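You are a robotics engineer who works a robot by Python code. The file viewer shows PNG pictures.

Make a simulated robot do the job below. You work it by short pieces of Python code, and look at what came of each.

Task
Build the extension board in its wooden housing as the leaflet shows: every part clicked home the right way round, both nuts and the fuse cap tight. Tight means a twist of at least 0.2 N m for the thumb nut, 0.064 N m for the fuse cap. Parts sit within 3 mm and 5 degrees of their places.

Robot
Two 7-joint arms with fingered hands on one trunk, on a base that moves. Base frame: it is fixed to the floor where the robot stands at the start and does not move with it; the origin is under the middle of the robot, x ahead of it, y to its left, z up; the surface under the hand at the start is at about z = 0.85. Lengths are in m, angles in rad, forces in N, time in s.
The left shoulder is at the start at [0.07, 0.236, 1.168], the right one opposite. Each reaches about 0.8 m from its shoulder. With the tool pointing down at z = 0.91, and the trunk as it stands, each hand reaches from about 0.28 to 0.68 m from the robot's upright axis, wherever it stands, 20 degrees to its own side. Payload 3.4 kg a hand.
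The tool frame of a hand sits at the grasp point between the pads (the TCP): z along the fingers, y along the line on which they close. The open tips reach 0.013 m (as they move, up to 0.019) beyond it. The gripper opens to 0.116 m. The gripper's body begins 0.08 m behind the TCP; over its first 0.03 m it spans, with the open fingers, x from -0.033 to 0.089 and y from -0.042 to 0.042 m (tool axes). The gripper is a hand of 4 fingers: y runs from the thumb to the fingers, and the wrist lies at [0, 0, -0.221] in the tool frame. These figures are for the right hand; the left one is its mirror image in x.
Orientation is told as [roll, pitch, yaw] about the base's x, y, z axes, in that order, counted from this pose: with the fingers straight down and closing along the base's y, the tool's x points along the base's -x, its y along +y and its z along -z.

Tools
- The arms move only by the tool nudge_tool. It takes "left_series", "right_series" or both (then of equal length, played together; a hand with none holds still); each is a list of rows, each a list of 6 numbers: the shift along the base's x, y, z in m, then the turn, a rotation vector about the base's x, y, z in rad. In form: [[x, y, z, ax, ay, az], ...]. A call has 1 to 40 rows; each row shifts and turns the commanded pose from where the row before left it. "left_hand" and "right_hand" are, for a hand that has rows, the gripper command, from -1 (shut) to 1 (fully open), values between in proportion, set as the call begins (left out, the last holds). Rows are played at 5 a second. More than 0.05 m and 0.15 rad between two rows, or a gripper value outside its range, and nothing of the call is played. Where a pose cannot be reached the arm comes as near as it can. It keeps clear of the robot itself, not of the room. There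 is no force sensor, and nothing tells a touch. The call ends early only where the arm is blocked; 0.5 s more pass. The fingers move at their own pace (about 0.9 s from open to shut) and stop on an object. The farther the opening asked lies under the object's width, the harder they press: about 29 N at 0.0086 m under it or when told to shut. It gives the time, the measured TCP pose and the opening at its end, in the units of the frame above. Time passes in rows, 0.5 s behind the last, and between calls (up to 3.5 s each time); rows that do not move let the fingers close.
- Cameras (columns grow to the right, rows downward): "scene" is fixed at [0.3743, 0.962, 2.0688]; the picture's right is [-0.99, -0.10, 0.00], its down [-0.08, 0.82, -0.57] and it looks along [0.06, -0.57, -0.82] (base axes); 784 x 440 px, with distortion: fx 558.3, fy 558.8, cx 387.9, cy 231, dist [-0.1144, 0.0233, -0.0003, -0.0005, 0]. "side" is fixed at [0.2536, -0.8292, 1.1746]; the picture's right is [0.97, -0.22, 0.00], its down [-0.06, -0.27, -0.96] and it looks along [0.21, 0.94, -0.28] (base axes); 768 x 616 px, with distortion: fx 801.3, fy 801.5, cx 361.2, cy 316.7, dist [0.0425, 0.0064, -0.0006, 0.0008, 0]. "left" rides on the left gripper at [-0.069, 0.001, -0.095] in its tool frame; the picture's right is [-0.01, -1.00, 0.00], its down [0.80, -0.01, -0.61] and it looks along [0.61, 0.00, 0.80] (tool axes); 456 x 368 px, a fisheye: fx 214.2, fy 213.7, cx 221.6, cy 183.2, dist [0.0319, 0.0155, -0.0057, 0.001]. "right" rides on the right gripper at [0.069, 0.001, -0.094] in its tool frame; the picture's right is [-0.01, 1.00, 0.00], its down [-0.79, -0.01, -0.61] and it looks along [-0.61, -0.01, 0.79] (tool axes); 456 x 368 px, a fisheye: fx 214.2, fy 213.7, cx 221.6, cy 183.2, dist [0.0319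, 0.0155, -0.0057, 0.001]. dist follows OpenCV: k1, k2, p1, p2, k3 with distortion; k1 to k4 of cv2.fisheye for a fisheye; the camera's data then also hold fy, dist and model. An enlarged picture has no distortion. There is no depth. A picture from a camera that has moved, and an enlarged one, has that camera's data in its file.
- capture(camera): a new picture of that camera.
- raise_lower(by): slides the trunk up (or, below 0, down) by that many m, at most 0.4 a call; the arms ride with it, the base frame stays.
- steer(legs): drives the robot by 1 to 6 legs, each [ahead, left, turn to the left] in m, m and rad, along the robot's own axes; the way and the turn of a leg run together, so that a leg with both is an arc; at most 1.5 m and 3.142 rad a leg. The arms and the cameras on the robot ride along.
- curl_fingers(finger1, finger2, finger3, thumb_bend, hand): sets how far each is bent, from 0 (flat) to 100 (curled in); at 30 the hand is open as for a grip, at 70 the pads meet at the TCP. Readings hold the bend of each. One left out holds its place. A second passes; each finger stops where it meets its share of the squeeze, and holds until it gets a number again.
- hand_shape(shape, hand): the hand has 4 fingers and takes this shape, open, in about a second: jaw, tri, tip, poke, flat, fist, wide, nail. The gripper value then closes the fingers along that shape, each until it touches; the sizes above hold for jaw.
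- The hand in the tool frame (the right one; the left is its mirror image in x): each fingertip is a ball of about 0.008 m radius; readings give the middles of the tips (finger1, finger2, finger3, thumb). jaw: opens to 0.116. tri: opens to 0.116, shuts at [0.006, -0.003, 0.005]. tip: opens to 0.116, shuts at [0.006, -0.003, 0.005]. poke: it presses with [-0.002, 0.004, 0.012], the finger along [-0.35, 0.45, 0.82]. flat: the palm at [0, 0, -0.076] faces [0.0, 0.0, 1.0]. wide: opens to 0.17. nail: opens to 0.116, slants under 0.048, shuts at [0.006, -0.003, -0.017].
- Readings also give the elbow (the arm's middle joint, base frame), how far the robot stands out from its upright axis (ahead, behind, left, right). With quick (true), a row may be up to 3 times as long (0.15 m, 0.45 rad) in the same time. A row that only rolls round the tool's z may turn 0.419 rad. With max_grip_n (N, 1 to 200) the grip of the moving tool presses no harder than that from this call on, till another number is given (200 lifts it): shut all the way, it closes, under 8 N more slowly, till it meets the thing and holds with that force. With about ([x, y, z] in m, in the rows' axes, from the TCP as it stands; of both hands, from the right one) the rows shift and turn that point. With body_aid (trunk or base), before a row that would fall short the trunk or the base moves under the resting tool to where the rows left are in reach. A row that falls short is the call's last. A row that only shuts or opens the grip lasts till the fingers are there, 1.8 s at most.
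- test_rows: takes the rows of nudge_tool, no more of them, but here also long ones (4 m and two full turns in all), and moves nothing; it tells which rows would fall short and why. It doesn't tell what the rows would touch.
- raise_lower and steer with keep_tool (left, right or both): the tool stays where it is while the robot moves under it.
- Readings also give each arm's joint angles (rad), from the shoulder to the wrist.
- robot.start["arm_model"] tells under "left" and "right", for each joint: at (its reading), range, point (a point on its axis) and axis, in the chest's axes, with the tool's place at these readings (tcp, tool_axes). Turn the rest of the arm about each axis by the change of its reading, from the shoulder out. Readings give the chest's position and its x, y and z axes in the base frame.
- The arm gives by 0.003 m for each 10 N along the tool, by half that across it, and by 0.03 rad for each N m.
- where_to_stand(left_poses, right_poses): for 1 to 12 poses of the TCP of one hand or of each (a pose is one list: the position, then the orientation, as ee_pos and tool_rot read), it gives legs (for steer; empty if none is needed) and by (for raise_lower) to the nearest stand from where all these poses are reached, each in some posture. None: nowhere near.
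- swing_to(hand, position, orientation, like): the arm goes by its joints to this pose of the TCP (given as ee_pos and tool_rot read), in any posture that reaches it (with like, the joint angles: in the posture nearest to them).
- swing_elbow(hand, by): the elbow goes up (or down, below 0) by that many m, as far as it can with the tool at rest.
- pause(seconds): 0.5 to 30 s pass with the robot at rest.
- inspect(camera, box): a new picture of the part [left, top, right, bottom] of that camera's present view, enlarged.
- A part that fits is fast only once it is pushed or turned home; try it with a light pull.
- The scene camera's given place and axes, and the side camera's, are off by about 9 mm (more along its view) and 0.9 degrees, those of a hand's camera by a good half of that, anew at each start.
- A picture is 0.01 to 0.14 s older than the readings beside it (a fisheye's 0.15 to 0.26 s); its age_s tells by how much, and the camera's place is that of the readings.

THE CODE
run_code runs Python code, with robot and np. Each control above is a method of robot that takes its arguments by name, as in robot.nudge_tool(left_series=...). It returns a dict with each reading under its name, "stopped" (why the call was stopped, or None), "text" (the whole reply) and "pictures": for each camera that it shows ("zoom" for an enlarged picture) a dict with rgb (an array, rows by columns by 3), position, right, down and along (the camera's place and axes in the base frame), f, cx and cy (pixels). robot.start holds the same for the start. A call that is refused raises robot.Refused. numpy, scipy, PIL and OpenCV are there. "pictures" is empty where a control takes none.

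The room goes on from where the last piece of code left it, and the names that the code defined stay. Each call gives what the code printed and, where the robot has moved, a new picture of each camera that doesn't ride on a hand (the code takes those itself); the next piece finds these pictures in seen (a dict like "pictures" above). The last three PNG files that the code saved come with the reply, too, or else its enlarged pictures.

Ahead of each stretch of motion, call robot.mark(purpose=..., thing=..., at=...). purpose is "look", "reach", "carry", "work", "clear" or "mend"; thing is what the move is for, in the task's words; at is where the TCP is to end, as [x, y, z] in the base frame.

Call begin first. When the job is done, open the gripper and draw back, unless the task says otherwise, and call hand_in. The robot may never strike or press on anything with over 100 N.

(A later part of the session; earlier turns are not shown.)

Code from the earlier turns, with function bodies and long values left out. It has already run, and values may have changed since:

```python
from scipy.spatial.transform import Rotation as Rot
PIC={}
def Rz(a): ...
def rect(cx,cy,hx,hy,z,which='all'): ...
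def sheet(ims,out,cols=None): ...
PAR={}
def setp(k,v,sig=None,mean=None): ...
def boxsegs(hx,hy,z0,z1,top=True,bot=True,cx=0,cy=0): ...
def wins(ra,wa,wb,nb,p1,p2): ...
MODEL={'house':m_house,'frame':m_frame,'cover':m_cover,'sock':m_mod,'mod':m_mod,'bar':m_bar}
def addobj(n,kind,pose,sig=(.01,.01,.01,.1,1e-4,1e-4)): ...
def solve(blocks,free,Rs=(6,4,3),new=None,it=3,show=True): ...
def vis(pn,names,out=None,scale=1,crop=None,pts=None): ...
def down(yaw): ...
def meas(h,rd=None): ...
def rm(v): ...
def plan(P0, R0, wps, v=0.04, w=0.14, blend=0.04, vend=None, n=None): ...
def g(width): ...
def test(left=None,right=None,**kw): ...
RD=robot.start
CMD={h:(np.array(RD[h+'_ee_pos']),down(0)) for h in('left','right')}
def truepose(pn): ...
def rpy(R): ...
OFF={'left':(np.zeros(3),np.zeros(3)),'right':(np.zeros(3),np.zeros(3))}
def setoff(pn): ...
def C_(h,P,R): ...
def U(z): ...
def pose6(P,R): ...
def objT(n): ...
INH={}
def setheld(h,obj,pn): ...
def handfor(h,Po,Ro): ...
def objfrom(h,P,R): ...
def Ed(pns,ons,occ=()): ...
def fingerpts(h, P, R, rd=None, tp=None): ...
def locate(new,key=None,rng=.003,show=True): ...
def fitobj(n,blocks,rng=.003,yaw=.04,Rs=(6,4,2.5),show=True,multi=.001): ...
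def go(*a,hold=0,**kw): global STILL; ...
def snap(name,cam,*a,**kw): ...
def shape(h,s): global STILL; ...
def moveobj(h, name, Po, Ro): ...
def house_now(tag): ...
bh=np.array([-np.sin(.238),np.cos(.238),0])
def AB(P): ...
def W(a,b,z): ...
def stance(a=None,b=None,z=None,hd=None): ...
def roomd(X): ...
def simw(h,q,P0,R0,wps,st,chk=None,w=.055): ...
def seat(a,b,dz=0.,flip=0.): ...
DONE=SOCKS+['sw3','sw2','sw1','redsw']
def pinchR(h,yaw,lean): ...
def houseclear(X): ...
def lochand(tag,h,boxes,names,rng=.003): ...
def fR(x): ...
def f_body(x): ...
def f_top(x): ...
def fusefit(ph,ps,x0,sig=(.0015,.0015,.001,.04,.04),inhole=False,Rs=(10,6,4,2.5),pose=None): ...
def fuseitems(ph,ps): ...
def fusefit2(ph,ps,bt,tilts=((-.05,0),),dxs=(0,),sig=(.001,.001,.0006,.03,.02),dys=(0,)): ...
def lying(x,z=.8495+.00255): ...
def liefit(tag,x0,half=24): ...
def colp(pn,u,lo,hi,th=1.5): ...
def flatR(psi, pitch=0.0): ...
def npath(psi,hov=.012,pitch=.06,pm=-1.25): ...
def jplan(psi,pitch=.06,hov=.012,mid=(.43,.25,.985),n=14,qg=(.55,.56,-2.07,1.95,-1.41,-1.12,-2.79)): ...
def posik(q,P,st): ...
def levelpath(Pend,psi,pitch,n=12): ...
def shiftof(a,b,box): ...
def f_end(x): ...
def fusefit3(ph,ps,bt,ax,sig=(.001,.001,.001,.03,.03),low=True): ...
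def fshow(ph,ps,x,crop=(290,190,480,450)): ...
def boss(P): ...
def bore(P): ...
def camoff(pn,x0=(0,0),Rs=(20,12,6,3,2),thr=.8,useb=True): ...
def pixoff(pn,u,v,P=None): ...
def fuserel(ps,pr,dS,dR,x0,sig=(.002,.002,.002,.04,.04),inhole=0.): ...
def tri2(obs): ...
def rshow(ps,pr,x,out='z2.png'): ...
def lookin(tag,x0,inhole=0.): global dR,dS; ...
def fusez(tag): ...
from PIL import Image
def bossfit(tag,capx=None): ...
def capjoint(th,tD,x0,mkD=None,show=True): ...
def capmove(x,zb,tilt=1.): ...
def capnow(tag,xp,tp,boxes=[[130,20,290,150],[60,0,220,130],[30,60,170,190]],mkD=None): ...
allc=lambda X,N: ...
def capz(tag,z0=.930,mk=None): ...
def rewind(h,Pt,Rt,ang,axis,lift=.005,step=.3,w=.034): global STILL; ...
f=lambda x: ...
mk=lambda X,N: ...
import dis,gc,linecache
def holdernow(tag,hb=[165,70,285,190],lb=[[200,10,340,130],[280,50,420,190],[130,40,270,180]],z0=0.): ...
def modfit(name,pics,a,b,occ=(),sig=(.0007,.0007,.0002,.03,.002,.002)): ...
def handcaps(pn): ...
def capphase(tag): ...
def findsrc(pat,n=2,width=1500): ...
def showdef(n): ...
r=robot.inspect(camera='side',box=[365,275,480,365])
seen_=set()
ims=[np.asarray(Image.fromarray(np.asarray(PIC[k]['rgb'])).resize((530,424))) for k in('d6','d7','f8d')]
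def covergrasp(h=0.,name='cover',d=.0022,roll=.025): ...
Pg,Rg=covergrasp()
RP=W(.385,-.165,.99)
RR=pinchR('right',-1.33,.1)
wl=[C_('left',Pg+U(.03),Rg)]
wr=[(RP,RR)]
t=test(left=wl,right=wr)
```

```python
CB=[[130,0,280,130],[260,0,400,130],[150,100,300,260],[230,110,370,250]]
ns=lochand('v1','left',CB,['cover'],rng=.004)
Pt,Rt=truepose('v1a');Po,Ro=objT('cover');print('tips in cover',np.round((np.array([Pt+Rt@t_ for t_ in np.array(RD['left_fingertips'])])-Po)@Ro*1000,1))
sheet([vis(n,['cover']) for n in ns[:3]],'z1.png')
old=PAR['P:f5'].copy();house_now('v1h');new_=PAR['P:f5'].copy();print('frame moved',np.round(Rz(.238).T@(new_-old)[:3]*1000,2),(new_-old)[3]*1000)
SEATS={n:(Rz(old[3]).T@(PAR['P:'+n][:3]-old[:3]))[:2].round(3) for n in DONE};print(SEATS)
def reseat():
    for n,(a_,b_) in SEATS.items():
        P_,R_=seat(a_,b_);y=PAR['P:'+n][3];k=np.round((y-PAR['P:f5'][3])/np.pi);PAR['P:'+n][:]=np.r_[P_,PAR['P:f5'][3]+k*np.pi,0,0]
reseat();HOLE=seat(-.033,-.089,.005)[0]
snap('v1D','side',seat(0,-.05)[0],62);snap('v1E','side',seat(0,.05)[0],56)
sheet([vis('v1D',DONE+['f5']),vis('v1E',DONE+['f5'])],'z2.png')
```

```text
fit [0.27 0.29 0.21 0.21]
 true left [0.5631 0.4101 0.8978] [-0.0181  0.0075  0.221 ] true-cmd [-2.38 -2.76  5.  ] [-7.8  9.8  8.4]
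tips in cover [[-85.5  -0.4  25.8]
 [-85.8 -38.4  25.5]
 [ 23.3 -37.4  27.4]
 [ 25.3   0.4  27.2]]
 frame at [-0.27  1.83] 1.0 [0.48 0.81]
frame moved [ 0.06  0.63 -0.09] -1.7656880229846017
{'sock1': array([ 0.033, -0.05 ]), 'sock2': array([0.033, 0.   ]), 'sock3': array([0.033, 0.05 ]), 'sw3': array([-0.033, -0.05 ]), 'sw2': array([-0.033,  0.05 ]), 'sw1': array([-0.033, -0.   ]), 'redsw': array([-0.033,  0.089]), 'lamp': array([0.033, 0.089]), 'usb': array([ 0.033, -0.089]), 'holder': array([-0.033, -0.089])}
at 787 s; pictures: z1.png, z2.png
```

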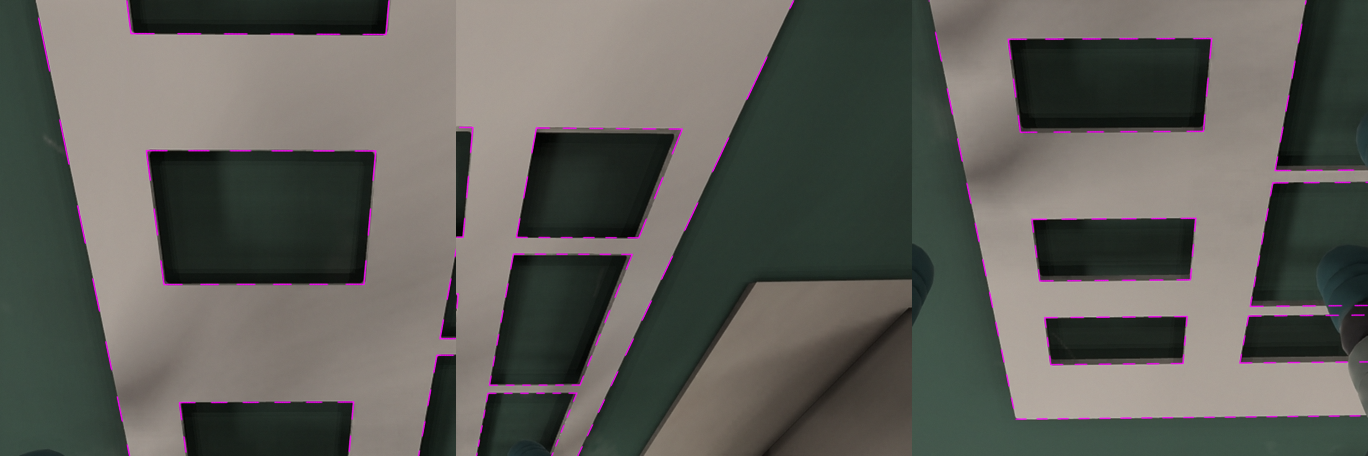

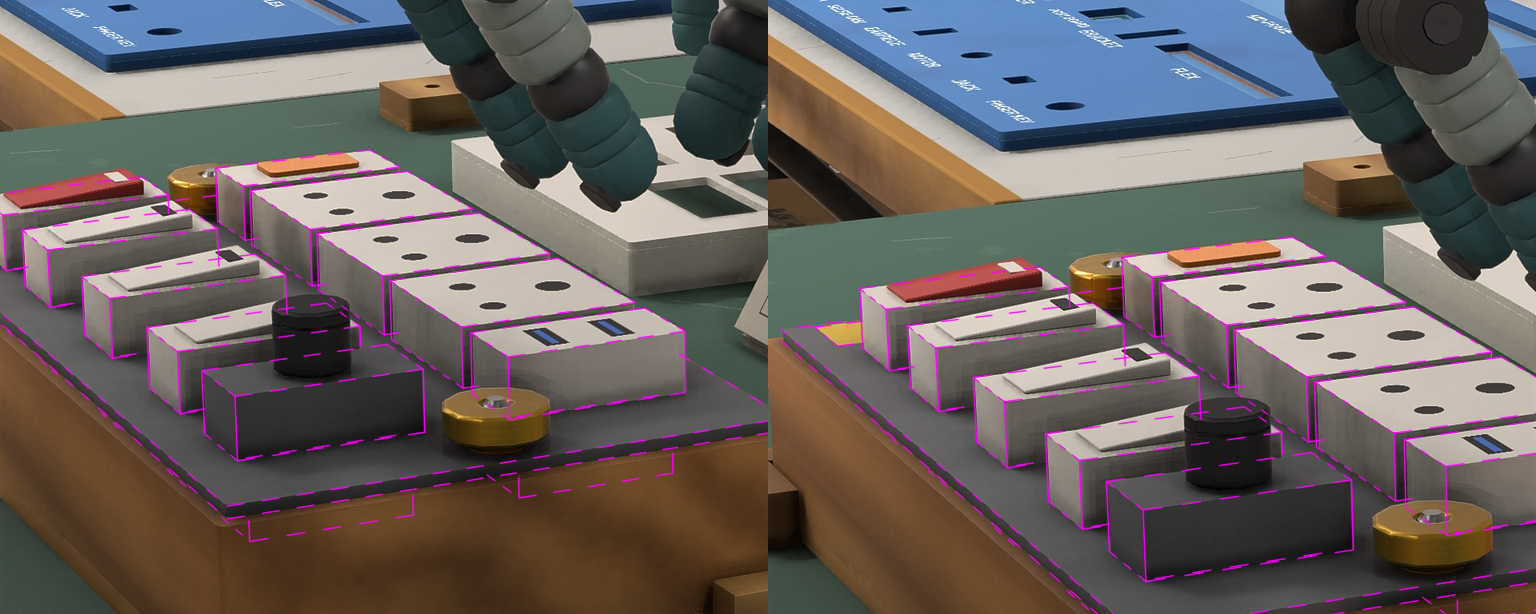

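```python
Pg,Rg=covergrasp()
go(left=[C_('left',Pg+U(.012),Rg),C_('left',Pg,Rg)],v=.012,hold=3)
ns=lochand('v2','left',[[120,0,280,140],[270,0,420,140],[150,110,300,270]],['cover'],rng=.003)
Pt,Rt=truepose('v2a');Po,Ro=objT('cover');print('tips in cover',np.round((np.array([Pt+Rt@t_ for t_ in np.array(RD['left_fingertips'])])-Po)@Ro*1000,1))
b=robot.capture(camera='left')['pictures']['left']['rgb'];Image.fromarray(b).resize((912,736),Image.LANCZOS).save('z3.png')
```

```text
left t=788.6 [0.5641 0.4117 0.8668] [-0.021  0.     0.222] w 0.0949 meas-cmd [-1.3 -1.9  4. ] [-3.9 10.7  6.8]
    q [ 1.18  0.53 -1.74  1.   -1.65  1.06 -1.08] elb [0.2958, 0.4612, 1.2338]
 fit [0.67 0.51 0.38]
 true left [0.5631 0.4107 0.867 ] [-0.0166 -0.0011  0.2206] true-cmd [-2.3  -2.89  4.2 ] [ 0.6 10.6  5.4]
tips in cover [[-86.1  -0.3  -4.7]
 [-86.4 -38.2  -5.4]
 [ 22.7 -37.3  -3.7]
 [ 24.7   0.5  -3.5]]
at 789 s; pictures: scene, side, z3.png
```

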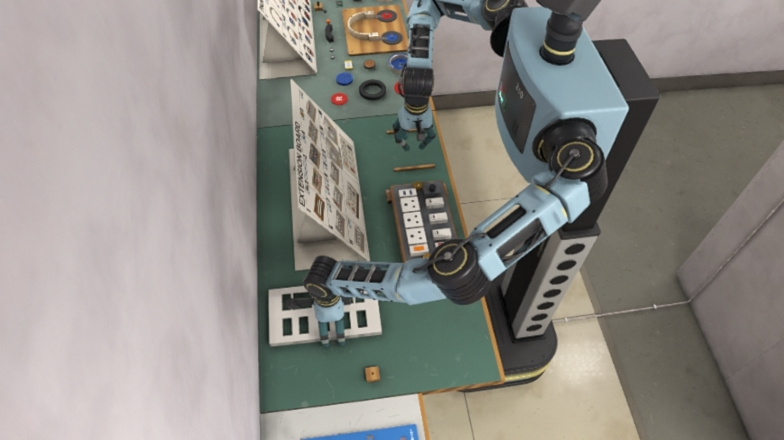

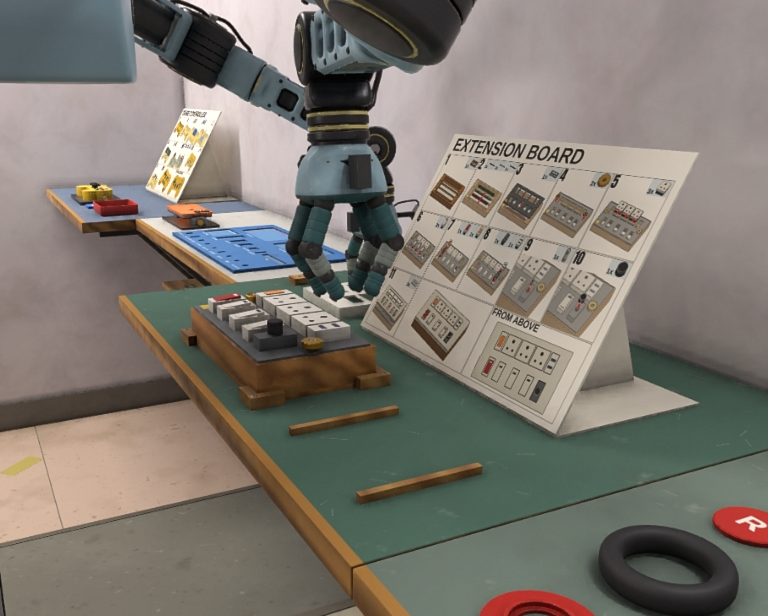

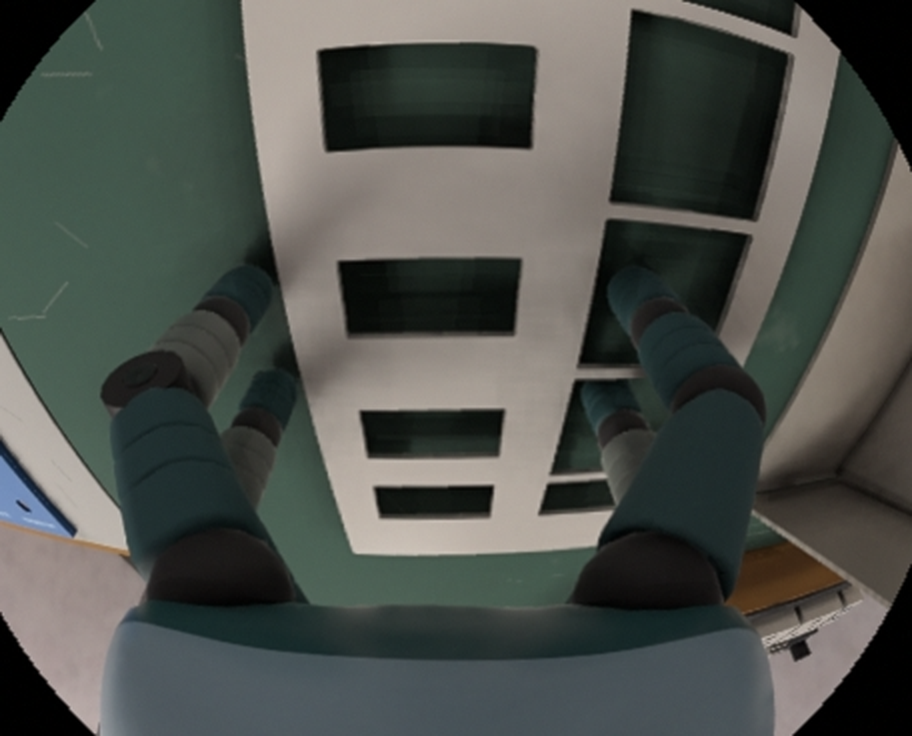

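```python
P0,R0=CMD['left']
go(left=[(P0+U(.0014)-bh*.0005,R0)],lg=-1,force=18,hold=7);print(RD['left_fingertips'])
robot.mark(purpose='carry',thing='white cover',at=[float(x) for x in seat(-.031,-.019,.012)[0]])
P0,R0=CMD['left'];go(left=[(P0+U(.012),R0)],v=.005,hold=3);print(RD['left_fingertips'])
CB=[[120,0,280,140],[270,0,420,140],[150,110,300,270]]
def coverinhand(tag,first=False,name='cv'):
    ns=[]
    for c,bx in zip('abc',CB): snap(tag+c,'left',box=bx);handcaps(tag+c);ns.append(tag+c)
    init=pose6(*objfrom('left',*truepose(ns[0])))
    addobj(name,'cover',init,(.002,.002,.003,.02,.03,.03));bl=Ed(ns,name);fitobj(name,bl,rng=.002,yaw=.01);setheld('left',name,ns[0])
    Pt,Rt=truepose(ns[0]);Po,Ro=objT(name);print(' tips in cover',np.round((np.array([Pt+Rt@t_ for t_ in np.array(RD['left_fingertips'])])-Po)@Ro*1000,1).tolist(),'cover',np.round(AB(Po),4),np.round(PAR['P:'+name][3:],4))
    return ns
setheld('left','cover','v2a');INH['left']=(INH['left'][0]+[0,0,.0012],INH['left'][1])
ns=coverinhand('v3');sheet([vis(n,['cv']) for n in ns],'z1.png')
snap('v3S','scene',objT('cv')[0],70);sheet([vis('v3S',['cv'])],'z2.png')
```

```text
left t=790.5 [0.5641 0.4123 0.8682] [-0.027  0.001  0.221] w 0.076 meas-cmd [-1.4 -0.8  4. ] [-10.   10.4   5.8]
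    q [ 1.18  0.53 -1.74  1.   -1.64  1.07 -1.08] elb [0.2944, 0.4637, 1.234]
[[-0.0195, 0.0455, 0.0046], [0.0189, 0.0453, 0.0049], [0.0195, -0.0458, 0.006], [-0.0193, -0.046, 0.0057]]
  left t=791.9 [0.5641 0.4117 0.8811] [-0.029  0.001  0.221] w 0.076 meas-cmd [-1.4 -1.4  4.9] [-12.    9.9   5.8]
    q [ 1.2   0.56 -1.74  1.04 -1.64  1.09 -1.06] elb [0.2945, 0.4697, 1.2407]
[[-0.0195, 0.0455, 0.0046], [0.0189, 0.0453, 0.0049], [0.0195, -0.0458, 0.006], [-0.0193, -0.046, 0.0057]]
 in hand [-19.05 -30.89   1.11] [   1.1   16.6 1567.7]
v3a/cv n123 0.25; v3b/cv n155 0.94; v3c/cv n230 0.39
 in hand [-18.71 -31.71   1.19] [   6.2    3.  1571. ]
 tips in cover [[-77.2, 0.8, -3.6], [-77.0, -37.6, -4.2], [14.1, -38.2, -5.0], [14.3, 0.6, -4.5]] cover [0.6643 0.2352 0.8801] [-1.3483 -0.0081 -0.0264]
at 792 s; pictures: scene, side, z1.png, z2.png
```

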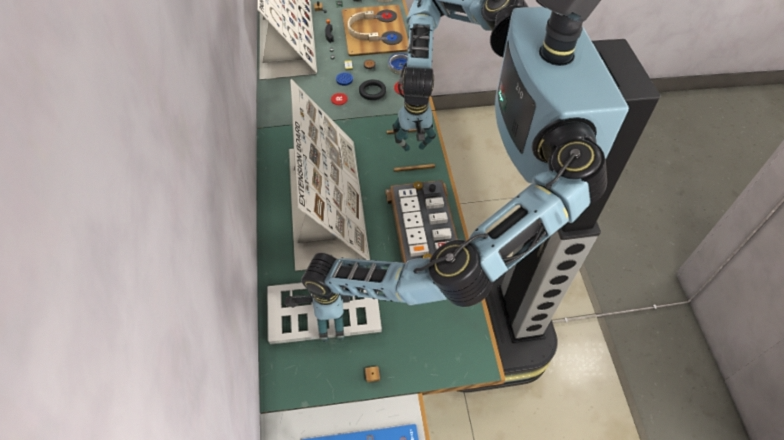

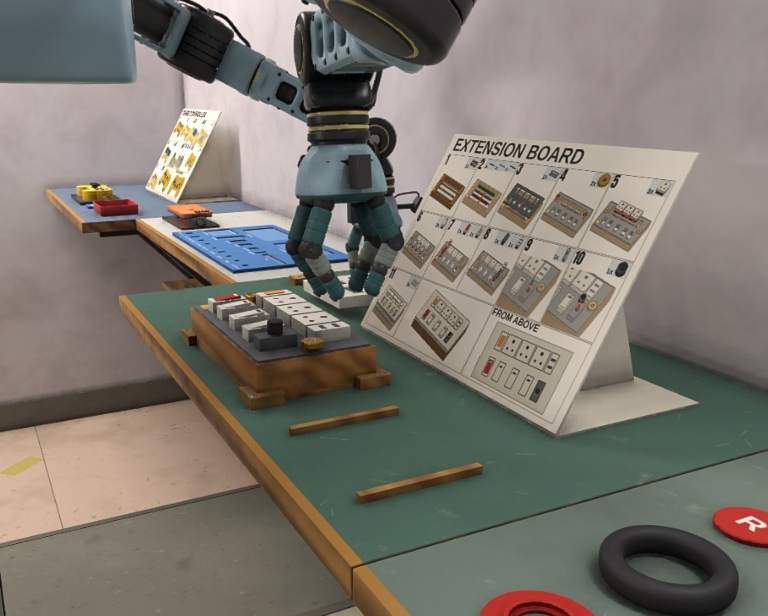

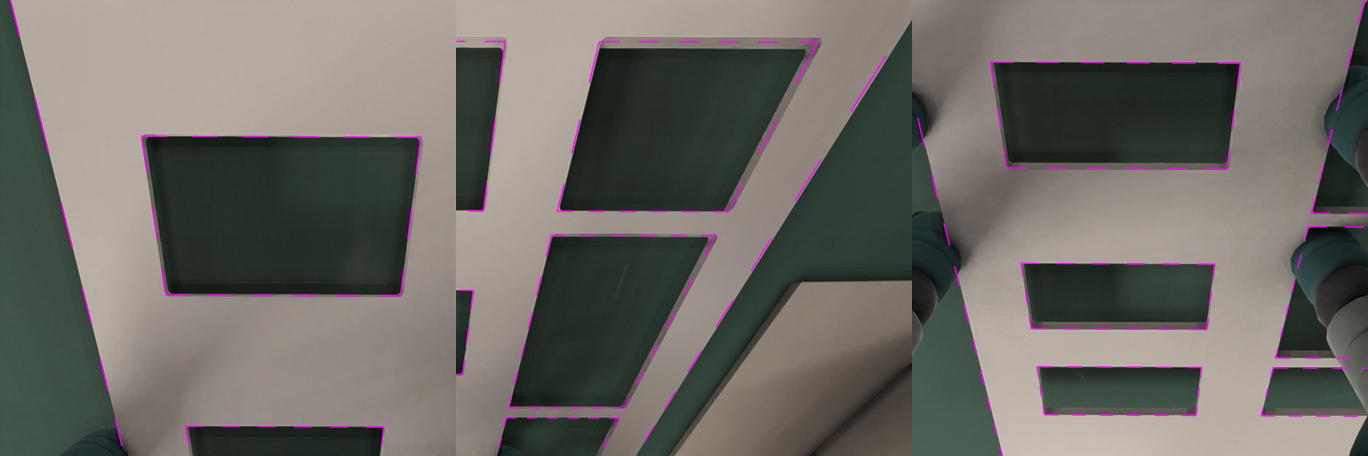

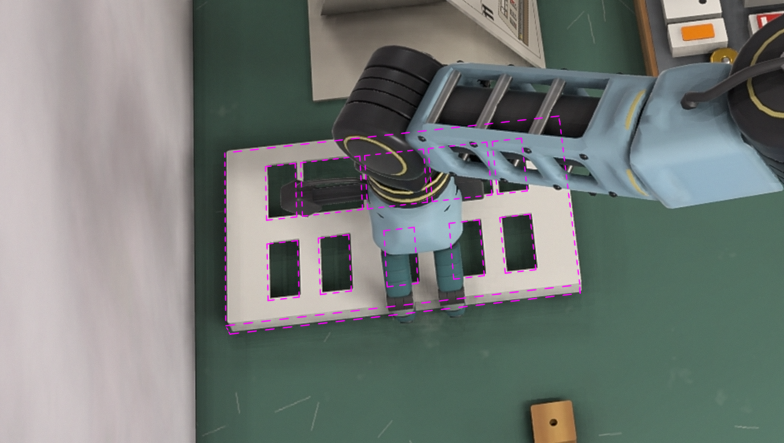

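```python
def m_cover2(d):
    hx,hy,ra,wa,wb,nb,p1,p2,th,t=d
    top=wins(ra,wa,wb,nb,p1,p2);dz=np.array([0,0,-t])
    s=rect(0,0,hx,hy,0)+top+[(a+dz,b+dz) for a,b in top]+boxsegs(hx,hy,-th,0,top=False)
    e=.00022   # boxes are shrunk by 0.3 mm in the hiding test
    B=[([-hx,-hy,-t],[-ra-wa,hy,0]),([-ra+wa,-hy,-t],[ra-wa,hy,0]),([ra+wa,-hy,-t],[hx,hy,0])]
    for x,hw in((-ra,[nb]*5),(ra,[nb,wb,wb,wb,nb])):
        ys=[-p2,-p1,0,p1,p2];lo=[-hy]+[y+h for y,h in zip(ys,hw)];hi=[y-h for y,h in zip(ys,hw)]+[hy]
        B+=[([x-wa-.002,l,-t],[x+wa+.002,h,0]) for l,h in zip(lo,hi)]
    B+=[([-hx,-hy,-th],[-hx+.0025,hy,0]),([hx-.0025,-hy,-th],[hx,hy,0]),([-hx,-hy,-th],[hx,-hy+.0025,0]),([-hx,hy-.0025,-th],[hx,hy,0])]
    return s,[(np.array(l)-e,np.array(h)+e) for l,h in B]
MODEL['cover2']=m_cover2
setp('D:cover2',[.072,.132,.033,.023,.0231,.0116,.05,.089,.0168,.0025],[3e-5,3e-5,2e-5,2e-4,2e-4,2e-4,2e-5,3e-5,3e-4,4e-4])
BLc=[]
for tg,nm in(('v1','cA'),('v2','cB'),('v3','cv')):
    ns=[tg+c for c in('abcd' if tg=='v1' else 'abc')]
    init=PAR['P:cover'].copy() if tg!='v3' else pose6(*objT('cv'))+[0,0,-.0008,0,0,.012]
    addobj(nm,'cover2',init,(.002,.002,.003,.02,.03,.03));bl=Ed(ns,nm);fitobj(nm,bl,rng=0,multi=.0007,Rs=(5,3,2));BLc+=bl
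solve(BLc,['P:cA','P:cB','P:cv','D:cover2'],Rs=(2,2));print(np.round(PAR['D:cover2']*1000,2))
for nm in('cA','cB'): print(np.round((PAR['P:'+nm]-PAR['P:cover'])*1000,2))
setheld('left','cv','v3a');Pt,Rt=truepose('v3a');Po,Ro=objT('cv');print(np.round((np.array([Pt+Rt@t_ for t_ in np.array(RD['left_fingertips'])])-Po)@Ro*1000,1).tolist(),PAR['P:cv'])
sheet([vis('v3'+c,['cv']) for c in 'abc'],'z1.png')
```

```text
v1a/cA n245 0.40; v1b/cA n227 0.20; v1c/cA n389 0.21; v1d/cA n247 0.21
v2a/cB n210 0.62; v2b/cB n320 0.26; v2c/cB n373 0.22
v3a/cv n208 0.61; v3b/cv n325 0.29; v3c/cv n341 0.26
v1a/cA n246 0.32; v1b/cA n226 0.14; v1c/cA n390 0.16; v1d/cA n246 0.10; v2a/cB n210 0.30; v2b/cB n320 0.16; v2c/cB n373 0.14; v3a/cv n208 0.31; v3b/cv n324 0.18; v3c/cv n340 0.14
[ 71.98 132.    33.02  23.07  23.13  11.63  50.    88.99  16.8    2.47]
[-0.01 -0.06 -0.02 -0.27  0.26  1.84]
[ 0.02 -0.13 -0.05 -0.85  0.91  4.6 ]
 in hand [-18.76 -31.84   0.94] [   2.3    3.3 1571. ]
[[-77.3, 0.7, -3.9], [-77.1, -37.7, -4.3], [14.0, -38.2, -5.1], [14.2, 0.6, -4.7]] [ 0.5902  0.3851  0.8804 -1.3482 -0.0042 -0.0261]
at 792 s; pictures: z1.png
```

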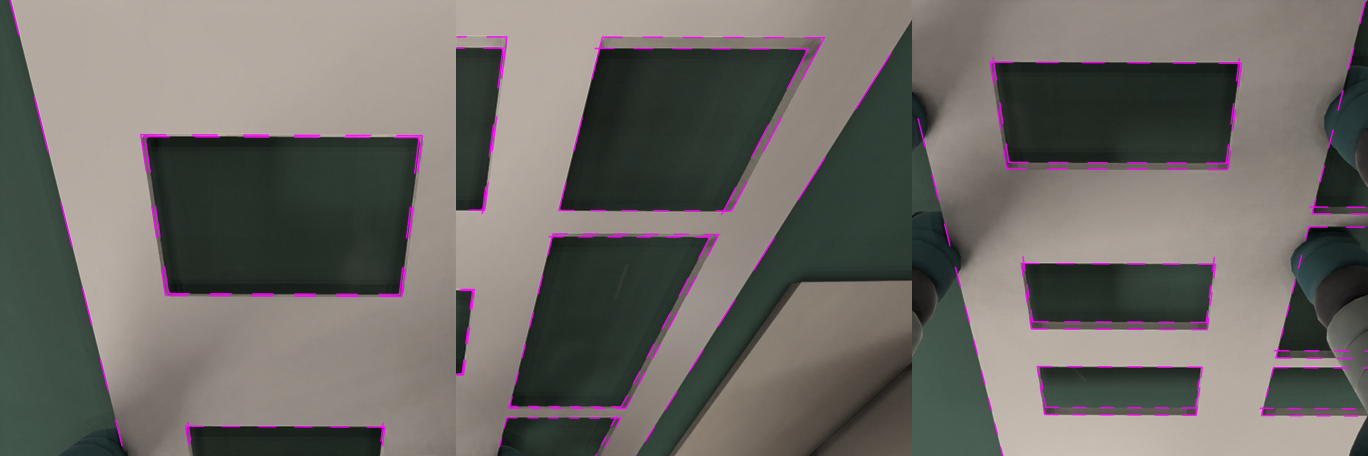

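```python
def covertarget(ztop,da=0.,db=0.,dy=0.):
    P,R=seat(da,db,0,dy);return np.r_[P[:2],ztop],R
y0=PAR['P:cv'][3];y1=PAR['P:f5'][3]
cw=[(W(.660,.238,.915),Rz(y0)),(W(.545,.228,.966),Rz(y0+.45)),(W(.415,.115,.966),Rz(y0+1.25)),covertarget(.961),covertarget(.955)]
offn=(np.array([-.001,-.001,.003]),np.array([-.006,.004,.008]))
wl=[]
for i,(Po,Ro) in enumerate(cw):
    P,R=handfor('left',Po,Ro);u=min(1,i/3);o=[OFF['left'][k]*(1-u)+offn[k]*u for k in(0,1)];wl.append((P-o[0],rm(-o[1])@R))
t=test(left=wl,v=.025,w=.11)
pp=plan(*CMD['left'],wl,v=.025,w=.11);ed=np.array([[x,y,z] for x in np.linspace(-.072,.072,7) for y in np.linspace(-.132,.132,13) for z in(0,-.0168)])
for P,R in pp:
    Po,Ro=objfrom('left',P+offn[0],R);X=Po+ed@Ro.T;d=roomd(X);over=houseclear(X*[1,1,0]+[0,0,.89])<.003
    print(np.round(AB(Po),3),[int(1000*x.min()) for x in d],'lowest over housing',np.round(X[over,2].min(),3) if over.any() else None)
q1,e,pts,cl,qs=simw('left',np.array(RD['left_joint angles']),*CMD['left'],wl,stance(),chk=True,w=.08);print(np.round(q1,2),e,cl);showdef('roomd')
```

```text
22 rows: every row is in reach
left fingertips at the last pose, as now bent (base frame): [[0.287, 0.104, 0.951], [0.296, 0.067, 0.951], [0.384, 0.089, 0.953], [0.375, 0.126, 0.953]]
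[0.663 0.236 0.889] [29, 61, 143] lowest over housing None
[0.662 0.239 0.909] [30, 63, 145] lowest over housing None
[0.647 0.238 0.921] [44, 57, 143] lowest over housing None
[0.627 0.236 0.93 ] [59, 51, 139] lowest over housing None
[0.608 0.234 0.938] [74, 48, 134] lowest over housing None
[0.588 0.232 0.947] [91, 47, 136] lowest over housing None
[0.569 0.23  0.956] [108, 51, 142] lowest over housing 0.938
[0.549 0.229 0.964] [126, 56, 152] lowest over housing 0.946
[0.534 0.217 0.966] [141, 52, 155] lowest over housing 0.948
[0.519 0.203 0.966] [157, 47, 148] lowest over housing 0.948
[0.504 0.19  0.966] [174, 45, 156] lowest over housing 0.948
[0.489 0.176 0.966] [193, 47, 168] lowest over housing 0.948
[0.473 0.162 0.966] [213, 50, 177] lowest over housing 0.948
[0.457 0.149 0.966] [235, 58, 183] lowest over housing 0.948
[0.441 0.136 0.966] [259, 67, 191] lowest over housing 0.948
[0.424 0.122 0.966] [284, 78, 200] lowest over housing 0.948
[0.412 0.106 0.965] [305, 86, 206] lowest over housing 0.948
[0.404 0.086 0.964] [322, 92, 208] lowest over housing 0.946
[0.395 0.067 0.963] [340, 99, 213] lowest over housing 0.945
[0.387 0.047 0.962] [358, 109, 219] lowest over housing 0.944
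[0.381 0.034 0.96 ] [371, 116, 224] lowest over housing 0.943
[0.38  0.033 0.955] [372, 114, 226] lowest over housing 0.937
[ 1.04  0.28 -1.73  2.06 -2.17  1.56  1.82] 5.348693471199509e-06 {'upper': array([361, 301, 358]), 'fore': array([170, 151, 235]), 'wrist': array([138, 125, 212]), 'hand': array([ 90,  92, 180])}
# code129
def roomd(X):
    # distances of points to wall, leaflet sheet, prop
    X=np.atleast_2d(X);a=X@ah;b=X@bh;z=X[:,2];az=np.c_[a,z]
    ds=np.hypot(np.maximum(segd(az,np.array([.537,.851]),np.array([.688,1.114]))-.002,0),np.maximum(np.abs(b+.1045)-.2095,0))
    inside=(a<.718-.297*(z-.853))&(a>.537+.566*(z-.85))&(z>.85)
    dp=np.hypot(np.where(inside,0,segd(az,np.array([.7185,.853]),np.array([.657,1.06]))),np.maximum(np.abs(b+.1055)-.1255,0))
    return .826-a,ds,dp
at 792 s; pictures: scene, side
```

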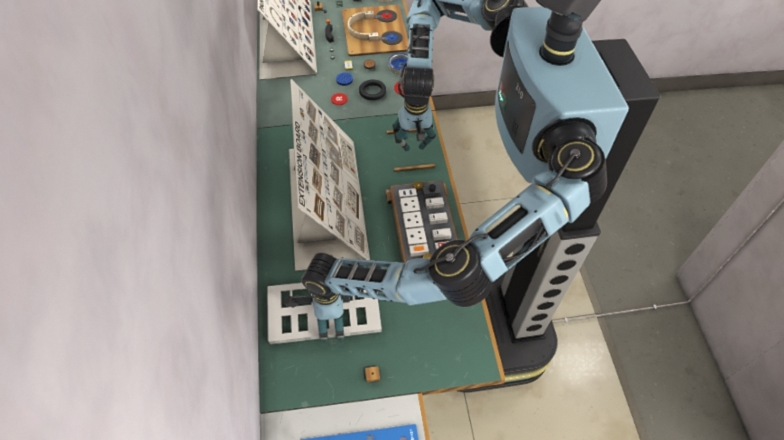

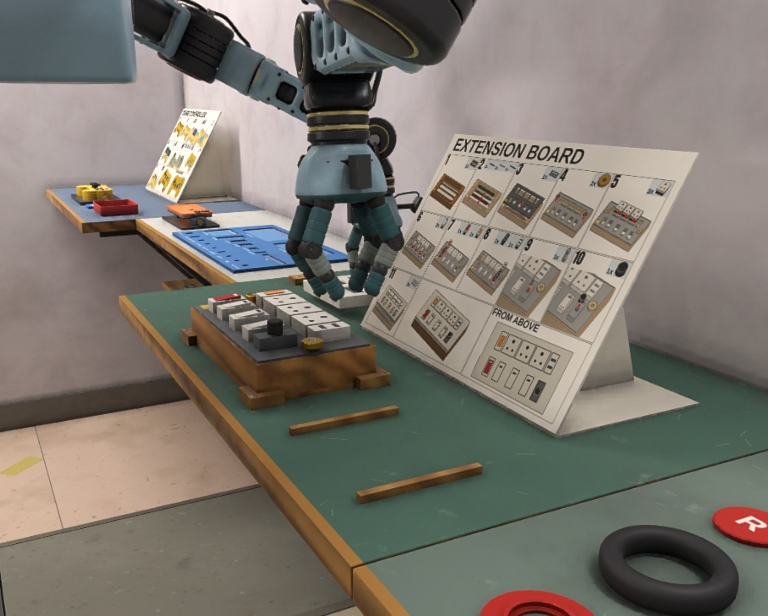

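```python
robot.mark(purpose='carry',thing='white cover',at=[float(x) for x in wl[-1][0]])
go(left=wl,v=.025,w=.11,hold=3,lg=-1,force=16);print(RD['left_fingertips'])
ns=coverinhand('v4') if False else None
def coverinhand(tag,name='cv'):
    ns=[]
    for c,bx in zip('abc',CB): snap(tag+c,'left',box=bx);handcaps(tag+c);ns.append(tag+c)
    init=pose6(*objfrom('left',*truepose(ns[0])))
    addobj(name,'cover2',init,(.002,.002,.003,.02,.03,.03));bl=Ed(ns,name);fitobj(name,bl,rng=.0015,yaw=.008,multi=.0007,Rs=(5,3,2));setheld('left',name,ns[0])
    Pt,Rt=truepose(ns[0]);Po,Ro=objT(name);print(' tips in cover',np.round((np.array([Pt+Rt@t_ for t_ in np.array(RD['left_fingertips'])])-Po)@Ro*1000,1).tolist())
    return ns
ns=coverinhand('v4');sheet([vis(n,['cv']) for n in ns],'z1.png')
snap('v4D','side',seat(0,0,.01)[0],100);sheet([vis('v4D',['cv'])],'z2.png')
```

```text
left t=797.9 [0.3351 0.098  0.9587] [-0.016 -0.001  1.812] w 0.0752 meas-cmd [-1.1  1.2  5.9] [-4.3 -8.7  9.9]
    q [ 1.06  0.28 -1.74  2.08 -2.16  1.56  1.84] elb [0.3167, 0.3984, 1.2033]
[[-0.019, 0.0457, 0.0042], [0.0189, 0.0453, 0.0049], [0.0195, -0.0458, 0.006], [-0.0193, -0.046, 0.0057]]
v4a/cv n209 0.37; v4b/cv n330 0.26; v4c/cv n334 0.21
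 in hand [-18.91 -31.7    0.09] [   1.    -7.7 1570.8]
 tips in cover [[-77.4, 0.1, -3.5], [-77.0, -37.8, -4.3], [14.1, -38.4, -6.1], [14.3, 0.4, -5.7]]
at 798 s; pictures: scene, side, z1.png, z2.png
```

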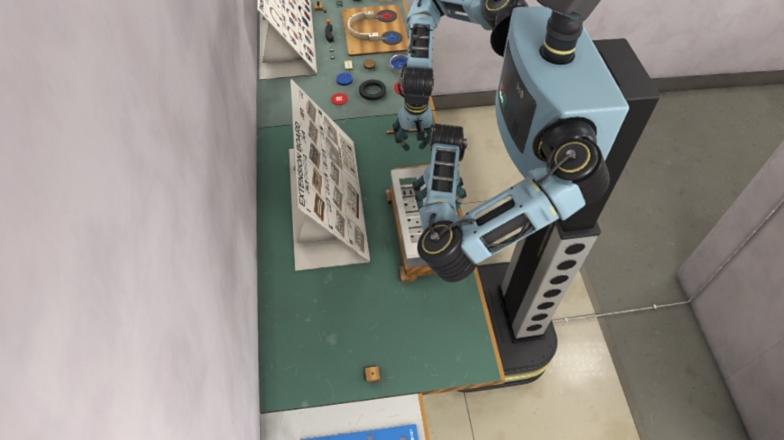

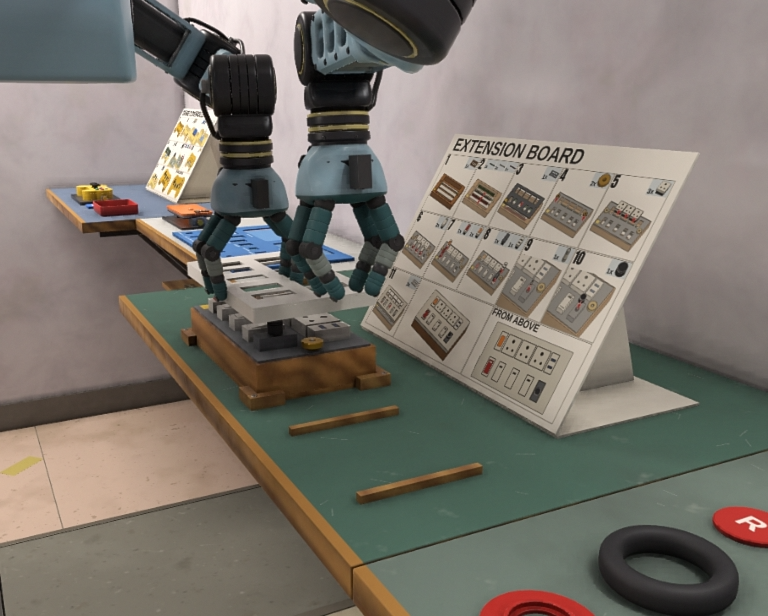

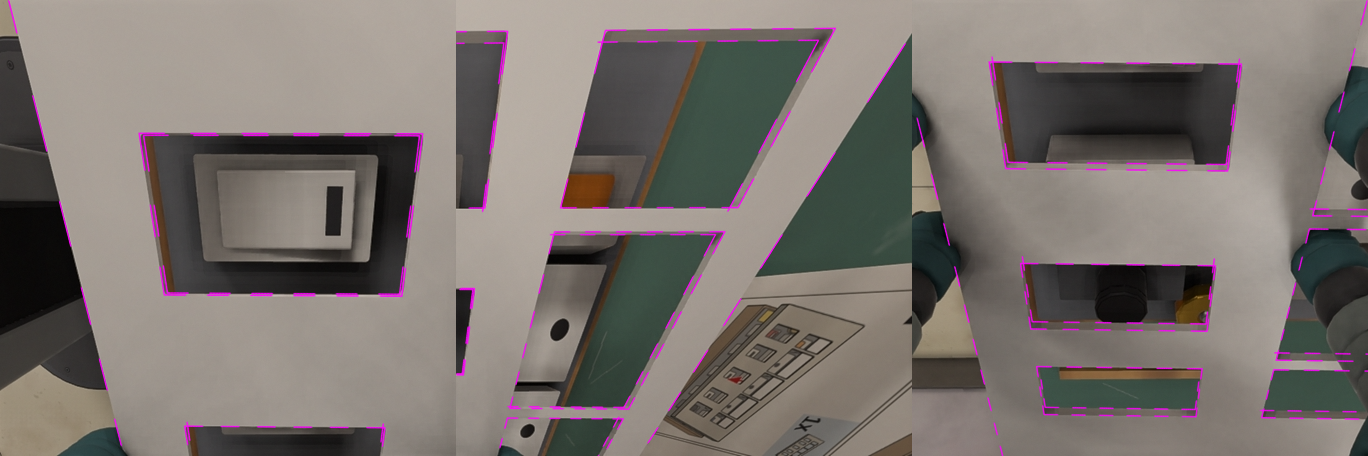

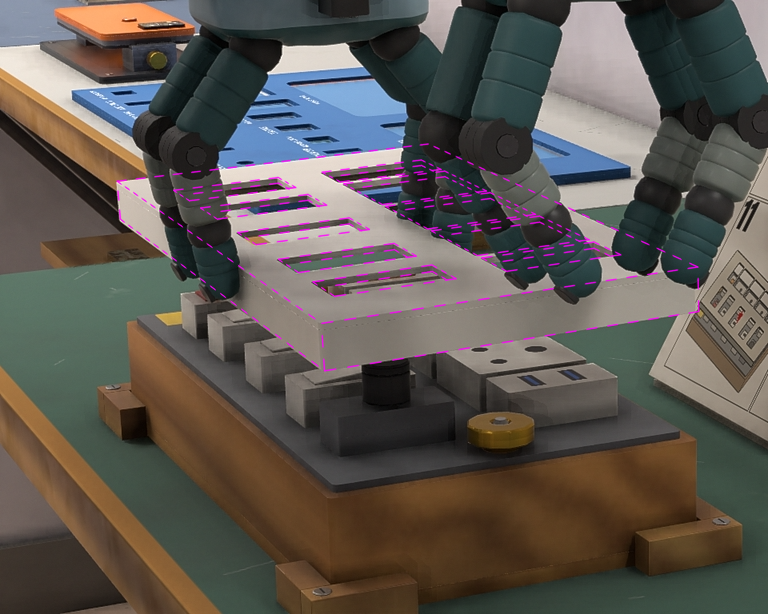

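```python
def coverrel(name='cv'):
    Po,Ro=objT(name);Pf,Rf=objT('f5');y=PAR['P:f5'][3];x=Rz(y).T@(Po-Pf);e=Rot.from_matrix(Rz(y).T@Ro).as_euler('xyz')
    print('  %s: da %.2f db %.2f top %.4f  tilt about a %.1f about b %.1f yaw %.1f'%(name,x[0]*1000,x[1]*1000,Po[2],*(e*1000)));return x,e
def throughwin(ns,mods,rng=.0015):
    new=[]
    for o in mods: new+=Ed(ns,o,['cv']+[m_ for m_ in DONE if m_!=o])
    new+=Ed(ns,'f5',['cv']+DONE)
    key='S:'+PIC[ns[0]]['shot']
    def sync(): PAR['P:cv'][:]=pose6(*objfrom('left',*truepose(ns[0])))
    for it in range(2):
        locate(new,rng=rng if it==0 else 0,show=False);sync()
    print('  ',[(k.pn[-1],k.on,len(k.m[0]),round(float(np.median(np.abs(k.res(PAR)))*.7),2)) for k in new if len(k.m[0])>6]);setoff(ns[0]);return coverrel()
def sidecover(tag,half=100):
    snap(tag,'side',seat(0,0,.0)[0],half);PIC[tag]['caps']=[(c,r+.002) for h in('left','right') for c,r in fingerpts(h,*meas(h),RD)]
    addobj('cs','cover2',PAR['P:cv'].copy(),(.002,.0007,.002,.01,.01,.01));bl=Ed([tag],'cs');fitobj('cs',bl,rng=0,multi=.001,Rs=(6,4,2));return coverrel('cs')
coverrel();sidecover('v4E');throughwin(ns,DONE)
sheet([vis(n,['cv']+DONE+['f5']) for n in ns],'z1.png');sheet([vis('v4E',['cs']+DONE+['f5'])],'z2.png')
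```

```text
cv: da 0.71 db 0.20 top 0.9587  tilt about a -0.4 about b -22.4 yaw 0.3
v4E/cs n325 0.19
  cs: da -0.06 db 0.09 top 0.9586  tilt about a -1.4 about b -22.3 yaw -0.7
   [('b', 'sock2', 16, 0.15), ('b', 'sock3', 23, 0.12), ('c', 'sw3', 32, 0.23), ('a', 'sw2', 54, 0.2), ('a', 'sw1', 13, 0.2), ('c', 'sw1', 17, 0.24), ('b', 'lamp', 27, 0.18), ('c', 'holder', 16, 0.38), ('a', 'f5', 13, 0.09), ('b', 'f5', 34, 0.19), ('c', 'f5', 27, 0.08)]
 true left [0.335  0.0946 0.958 ] [-0.0193  0.0068  1.8099] true-cmd [-1.19 -2.18  5.24] [-11.1 -13.7   7.9]
  cv: da -0.61 db -0.95 top 0.9584  tilt about a -7.9 about b -26.9 yaw 0.3
at 798 s; pictures: z1.png, z2.png
```

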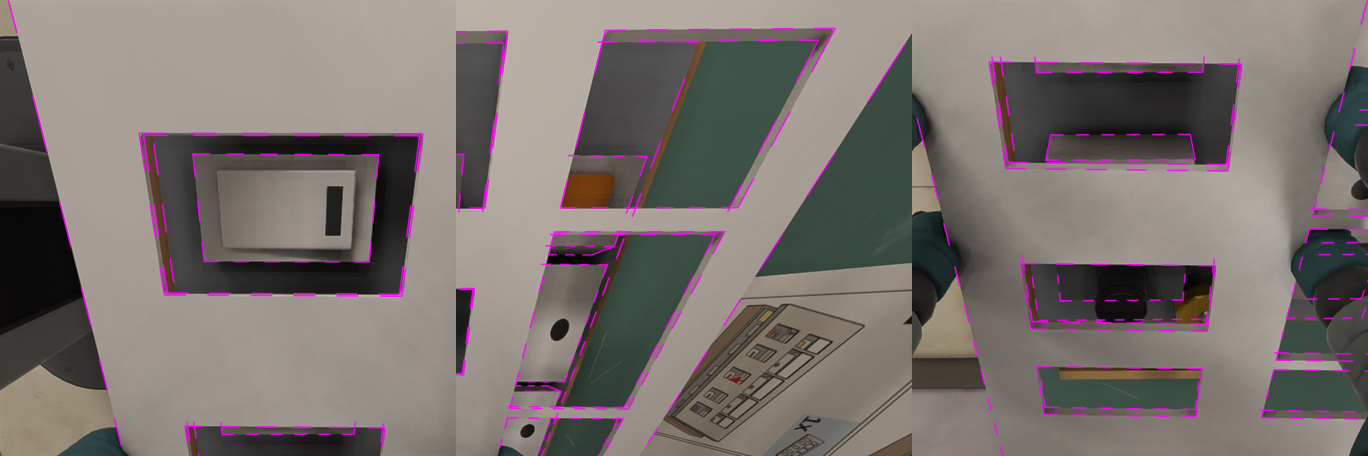

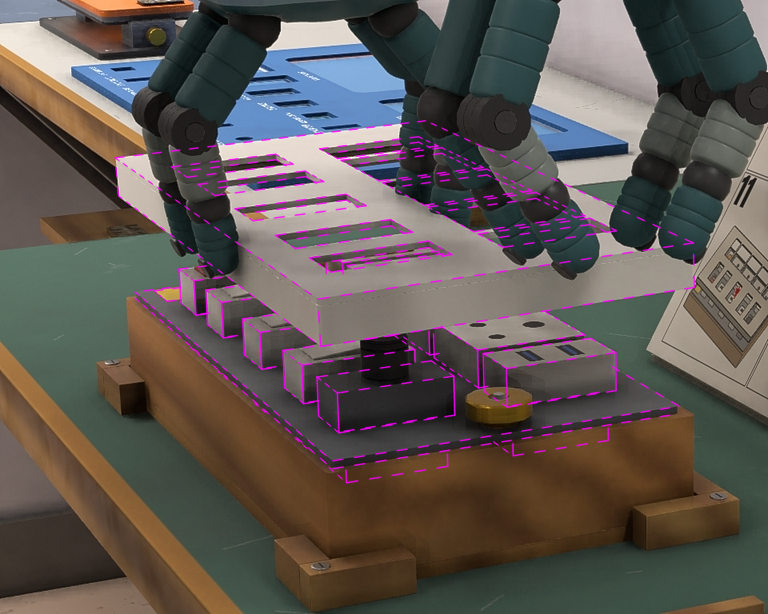

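```python
PAR['P:cv'][:]=(PAR['P:cv']+2*PAR['P:cs'])/3;PAR['P:cv'][:2]+=-bh[:2]*.0003;coverrel()
Pn,Rn=moveobj('left','cv',*covertarget(.9295))
go(left=[(Pn+U(.016),Rn),(Pn,Rn)],v=.008,hold=3,lg=-1,force=11);print(RD['left_fingertips'])
ns=coverinhand('v5');coverrel();sidecover('v5E');throughwin(ns,DONE)
sheet([vis(n,['cv']+DONE+['f5']) for n in ns],'z1.png');sheet([vis('v5E',['cs']+DONE+['f5'])],'z2.png')
```

```text
cv: da -0.24 db -0.56 top 0.9585  tilt about a -3.6 about b -23.8 yaw -0.3
  left t=799.7 [0.3344 0.0973 0.9289] [ 0.007 -0.007  1.806] w 0.076 meas-cmd [-1.8 -0.1  4.5] [-1.6 -8.9  3.7]
    q [ 1.02  0.28 -1.78  2.01 -2.19  1.5   1.81] elb [0.3077, 0.3993, 1.1881]
[[-0.019, 0.0457, 0.0042], [0.0186, 0.0462, 0.005], [0.0195, -0.0458, 0.006], [-0.0193, -0.046, 0.0057]]
v5a/cv n208 0.30; v5b/cv n328 0.26; v5c/cv n342 0.18
 in hand [-18.89 -31.57   0.31] [   1.9   -5.6 1571.2]
 tips in cover [[-77.3, 0.1, -3.5], [-77.8, -37.5, -4.3], [14.2, -38.4, -5.8], [14.4, 0.4, -5.5]]
  cv: da 1.49 db 0.95 top 0.9289  tilt about a 4.0 about b 0.5 yaw -1.5
v5E/cs n422 0.16
  cs: da -0.36 db 1.07 top 0.9287  tilt about a 4.2 about b 0.9 yaw -2.2
   [('c', 'sock1', 9, 0.26), ('b', 'sock2', 13, 0.19), ('b', 'sock3', 38, 0.17), ('c', 'sw3', 21, 0.16), ('a', 'sw2', 69, 0.1), ('c', 'sw1', 33, 0.21), ('b', 'redsw', 12, 0.15), ('b', 'lamp', 47, 0.41), ('c', 'usb', 13, 0.27), ('c', 'holder', 34, 0.32), ('b', 'f5', 29, 2.04), ('c', 'f5', 21, 0.51)]
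 true left [0.3345 0.0956 0.9292] [ 0.0032 -0.0053  1.809 ] true-cmd [-1.66 -1.75  4.8 ] [ -2.3 -12.9   6.7]
  cv: da -0.96 db 0.09 top 0.9289  tilt about a 3.4 about b -2.4 yaw -1.2
at 800 s; pictures: scene, side, z1.png, z2.png
```

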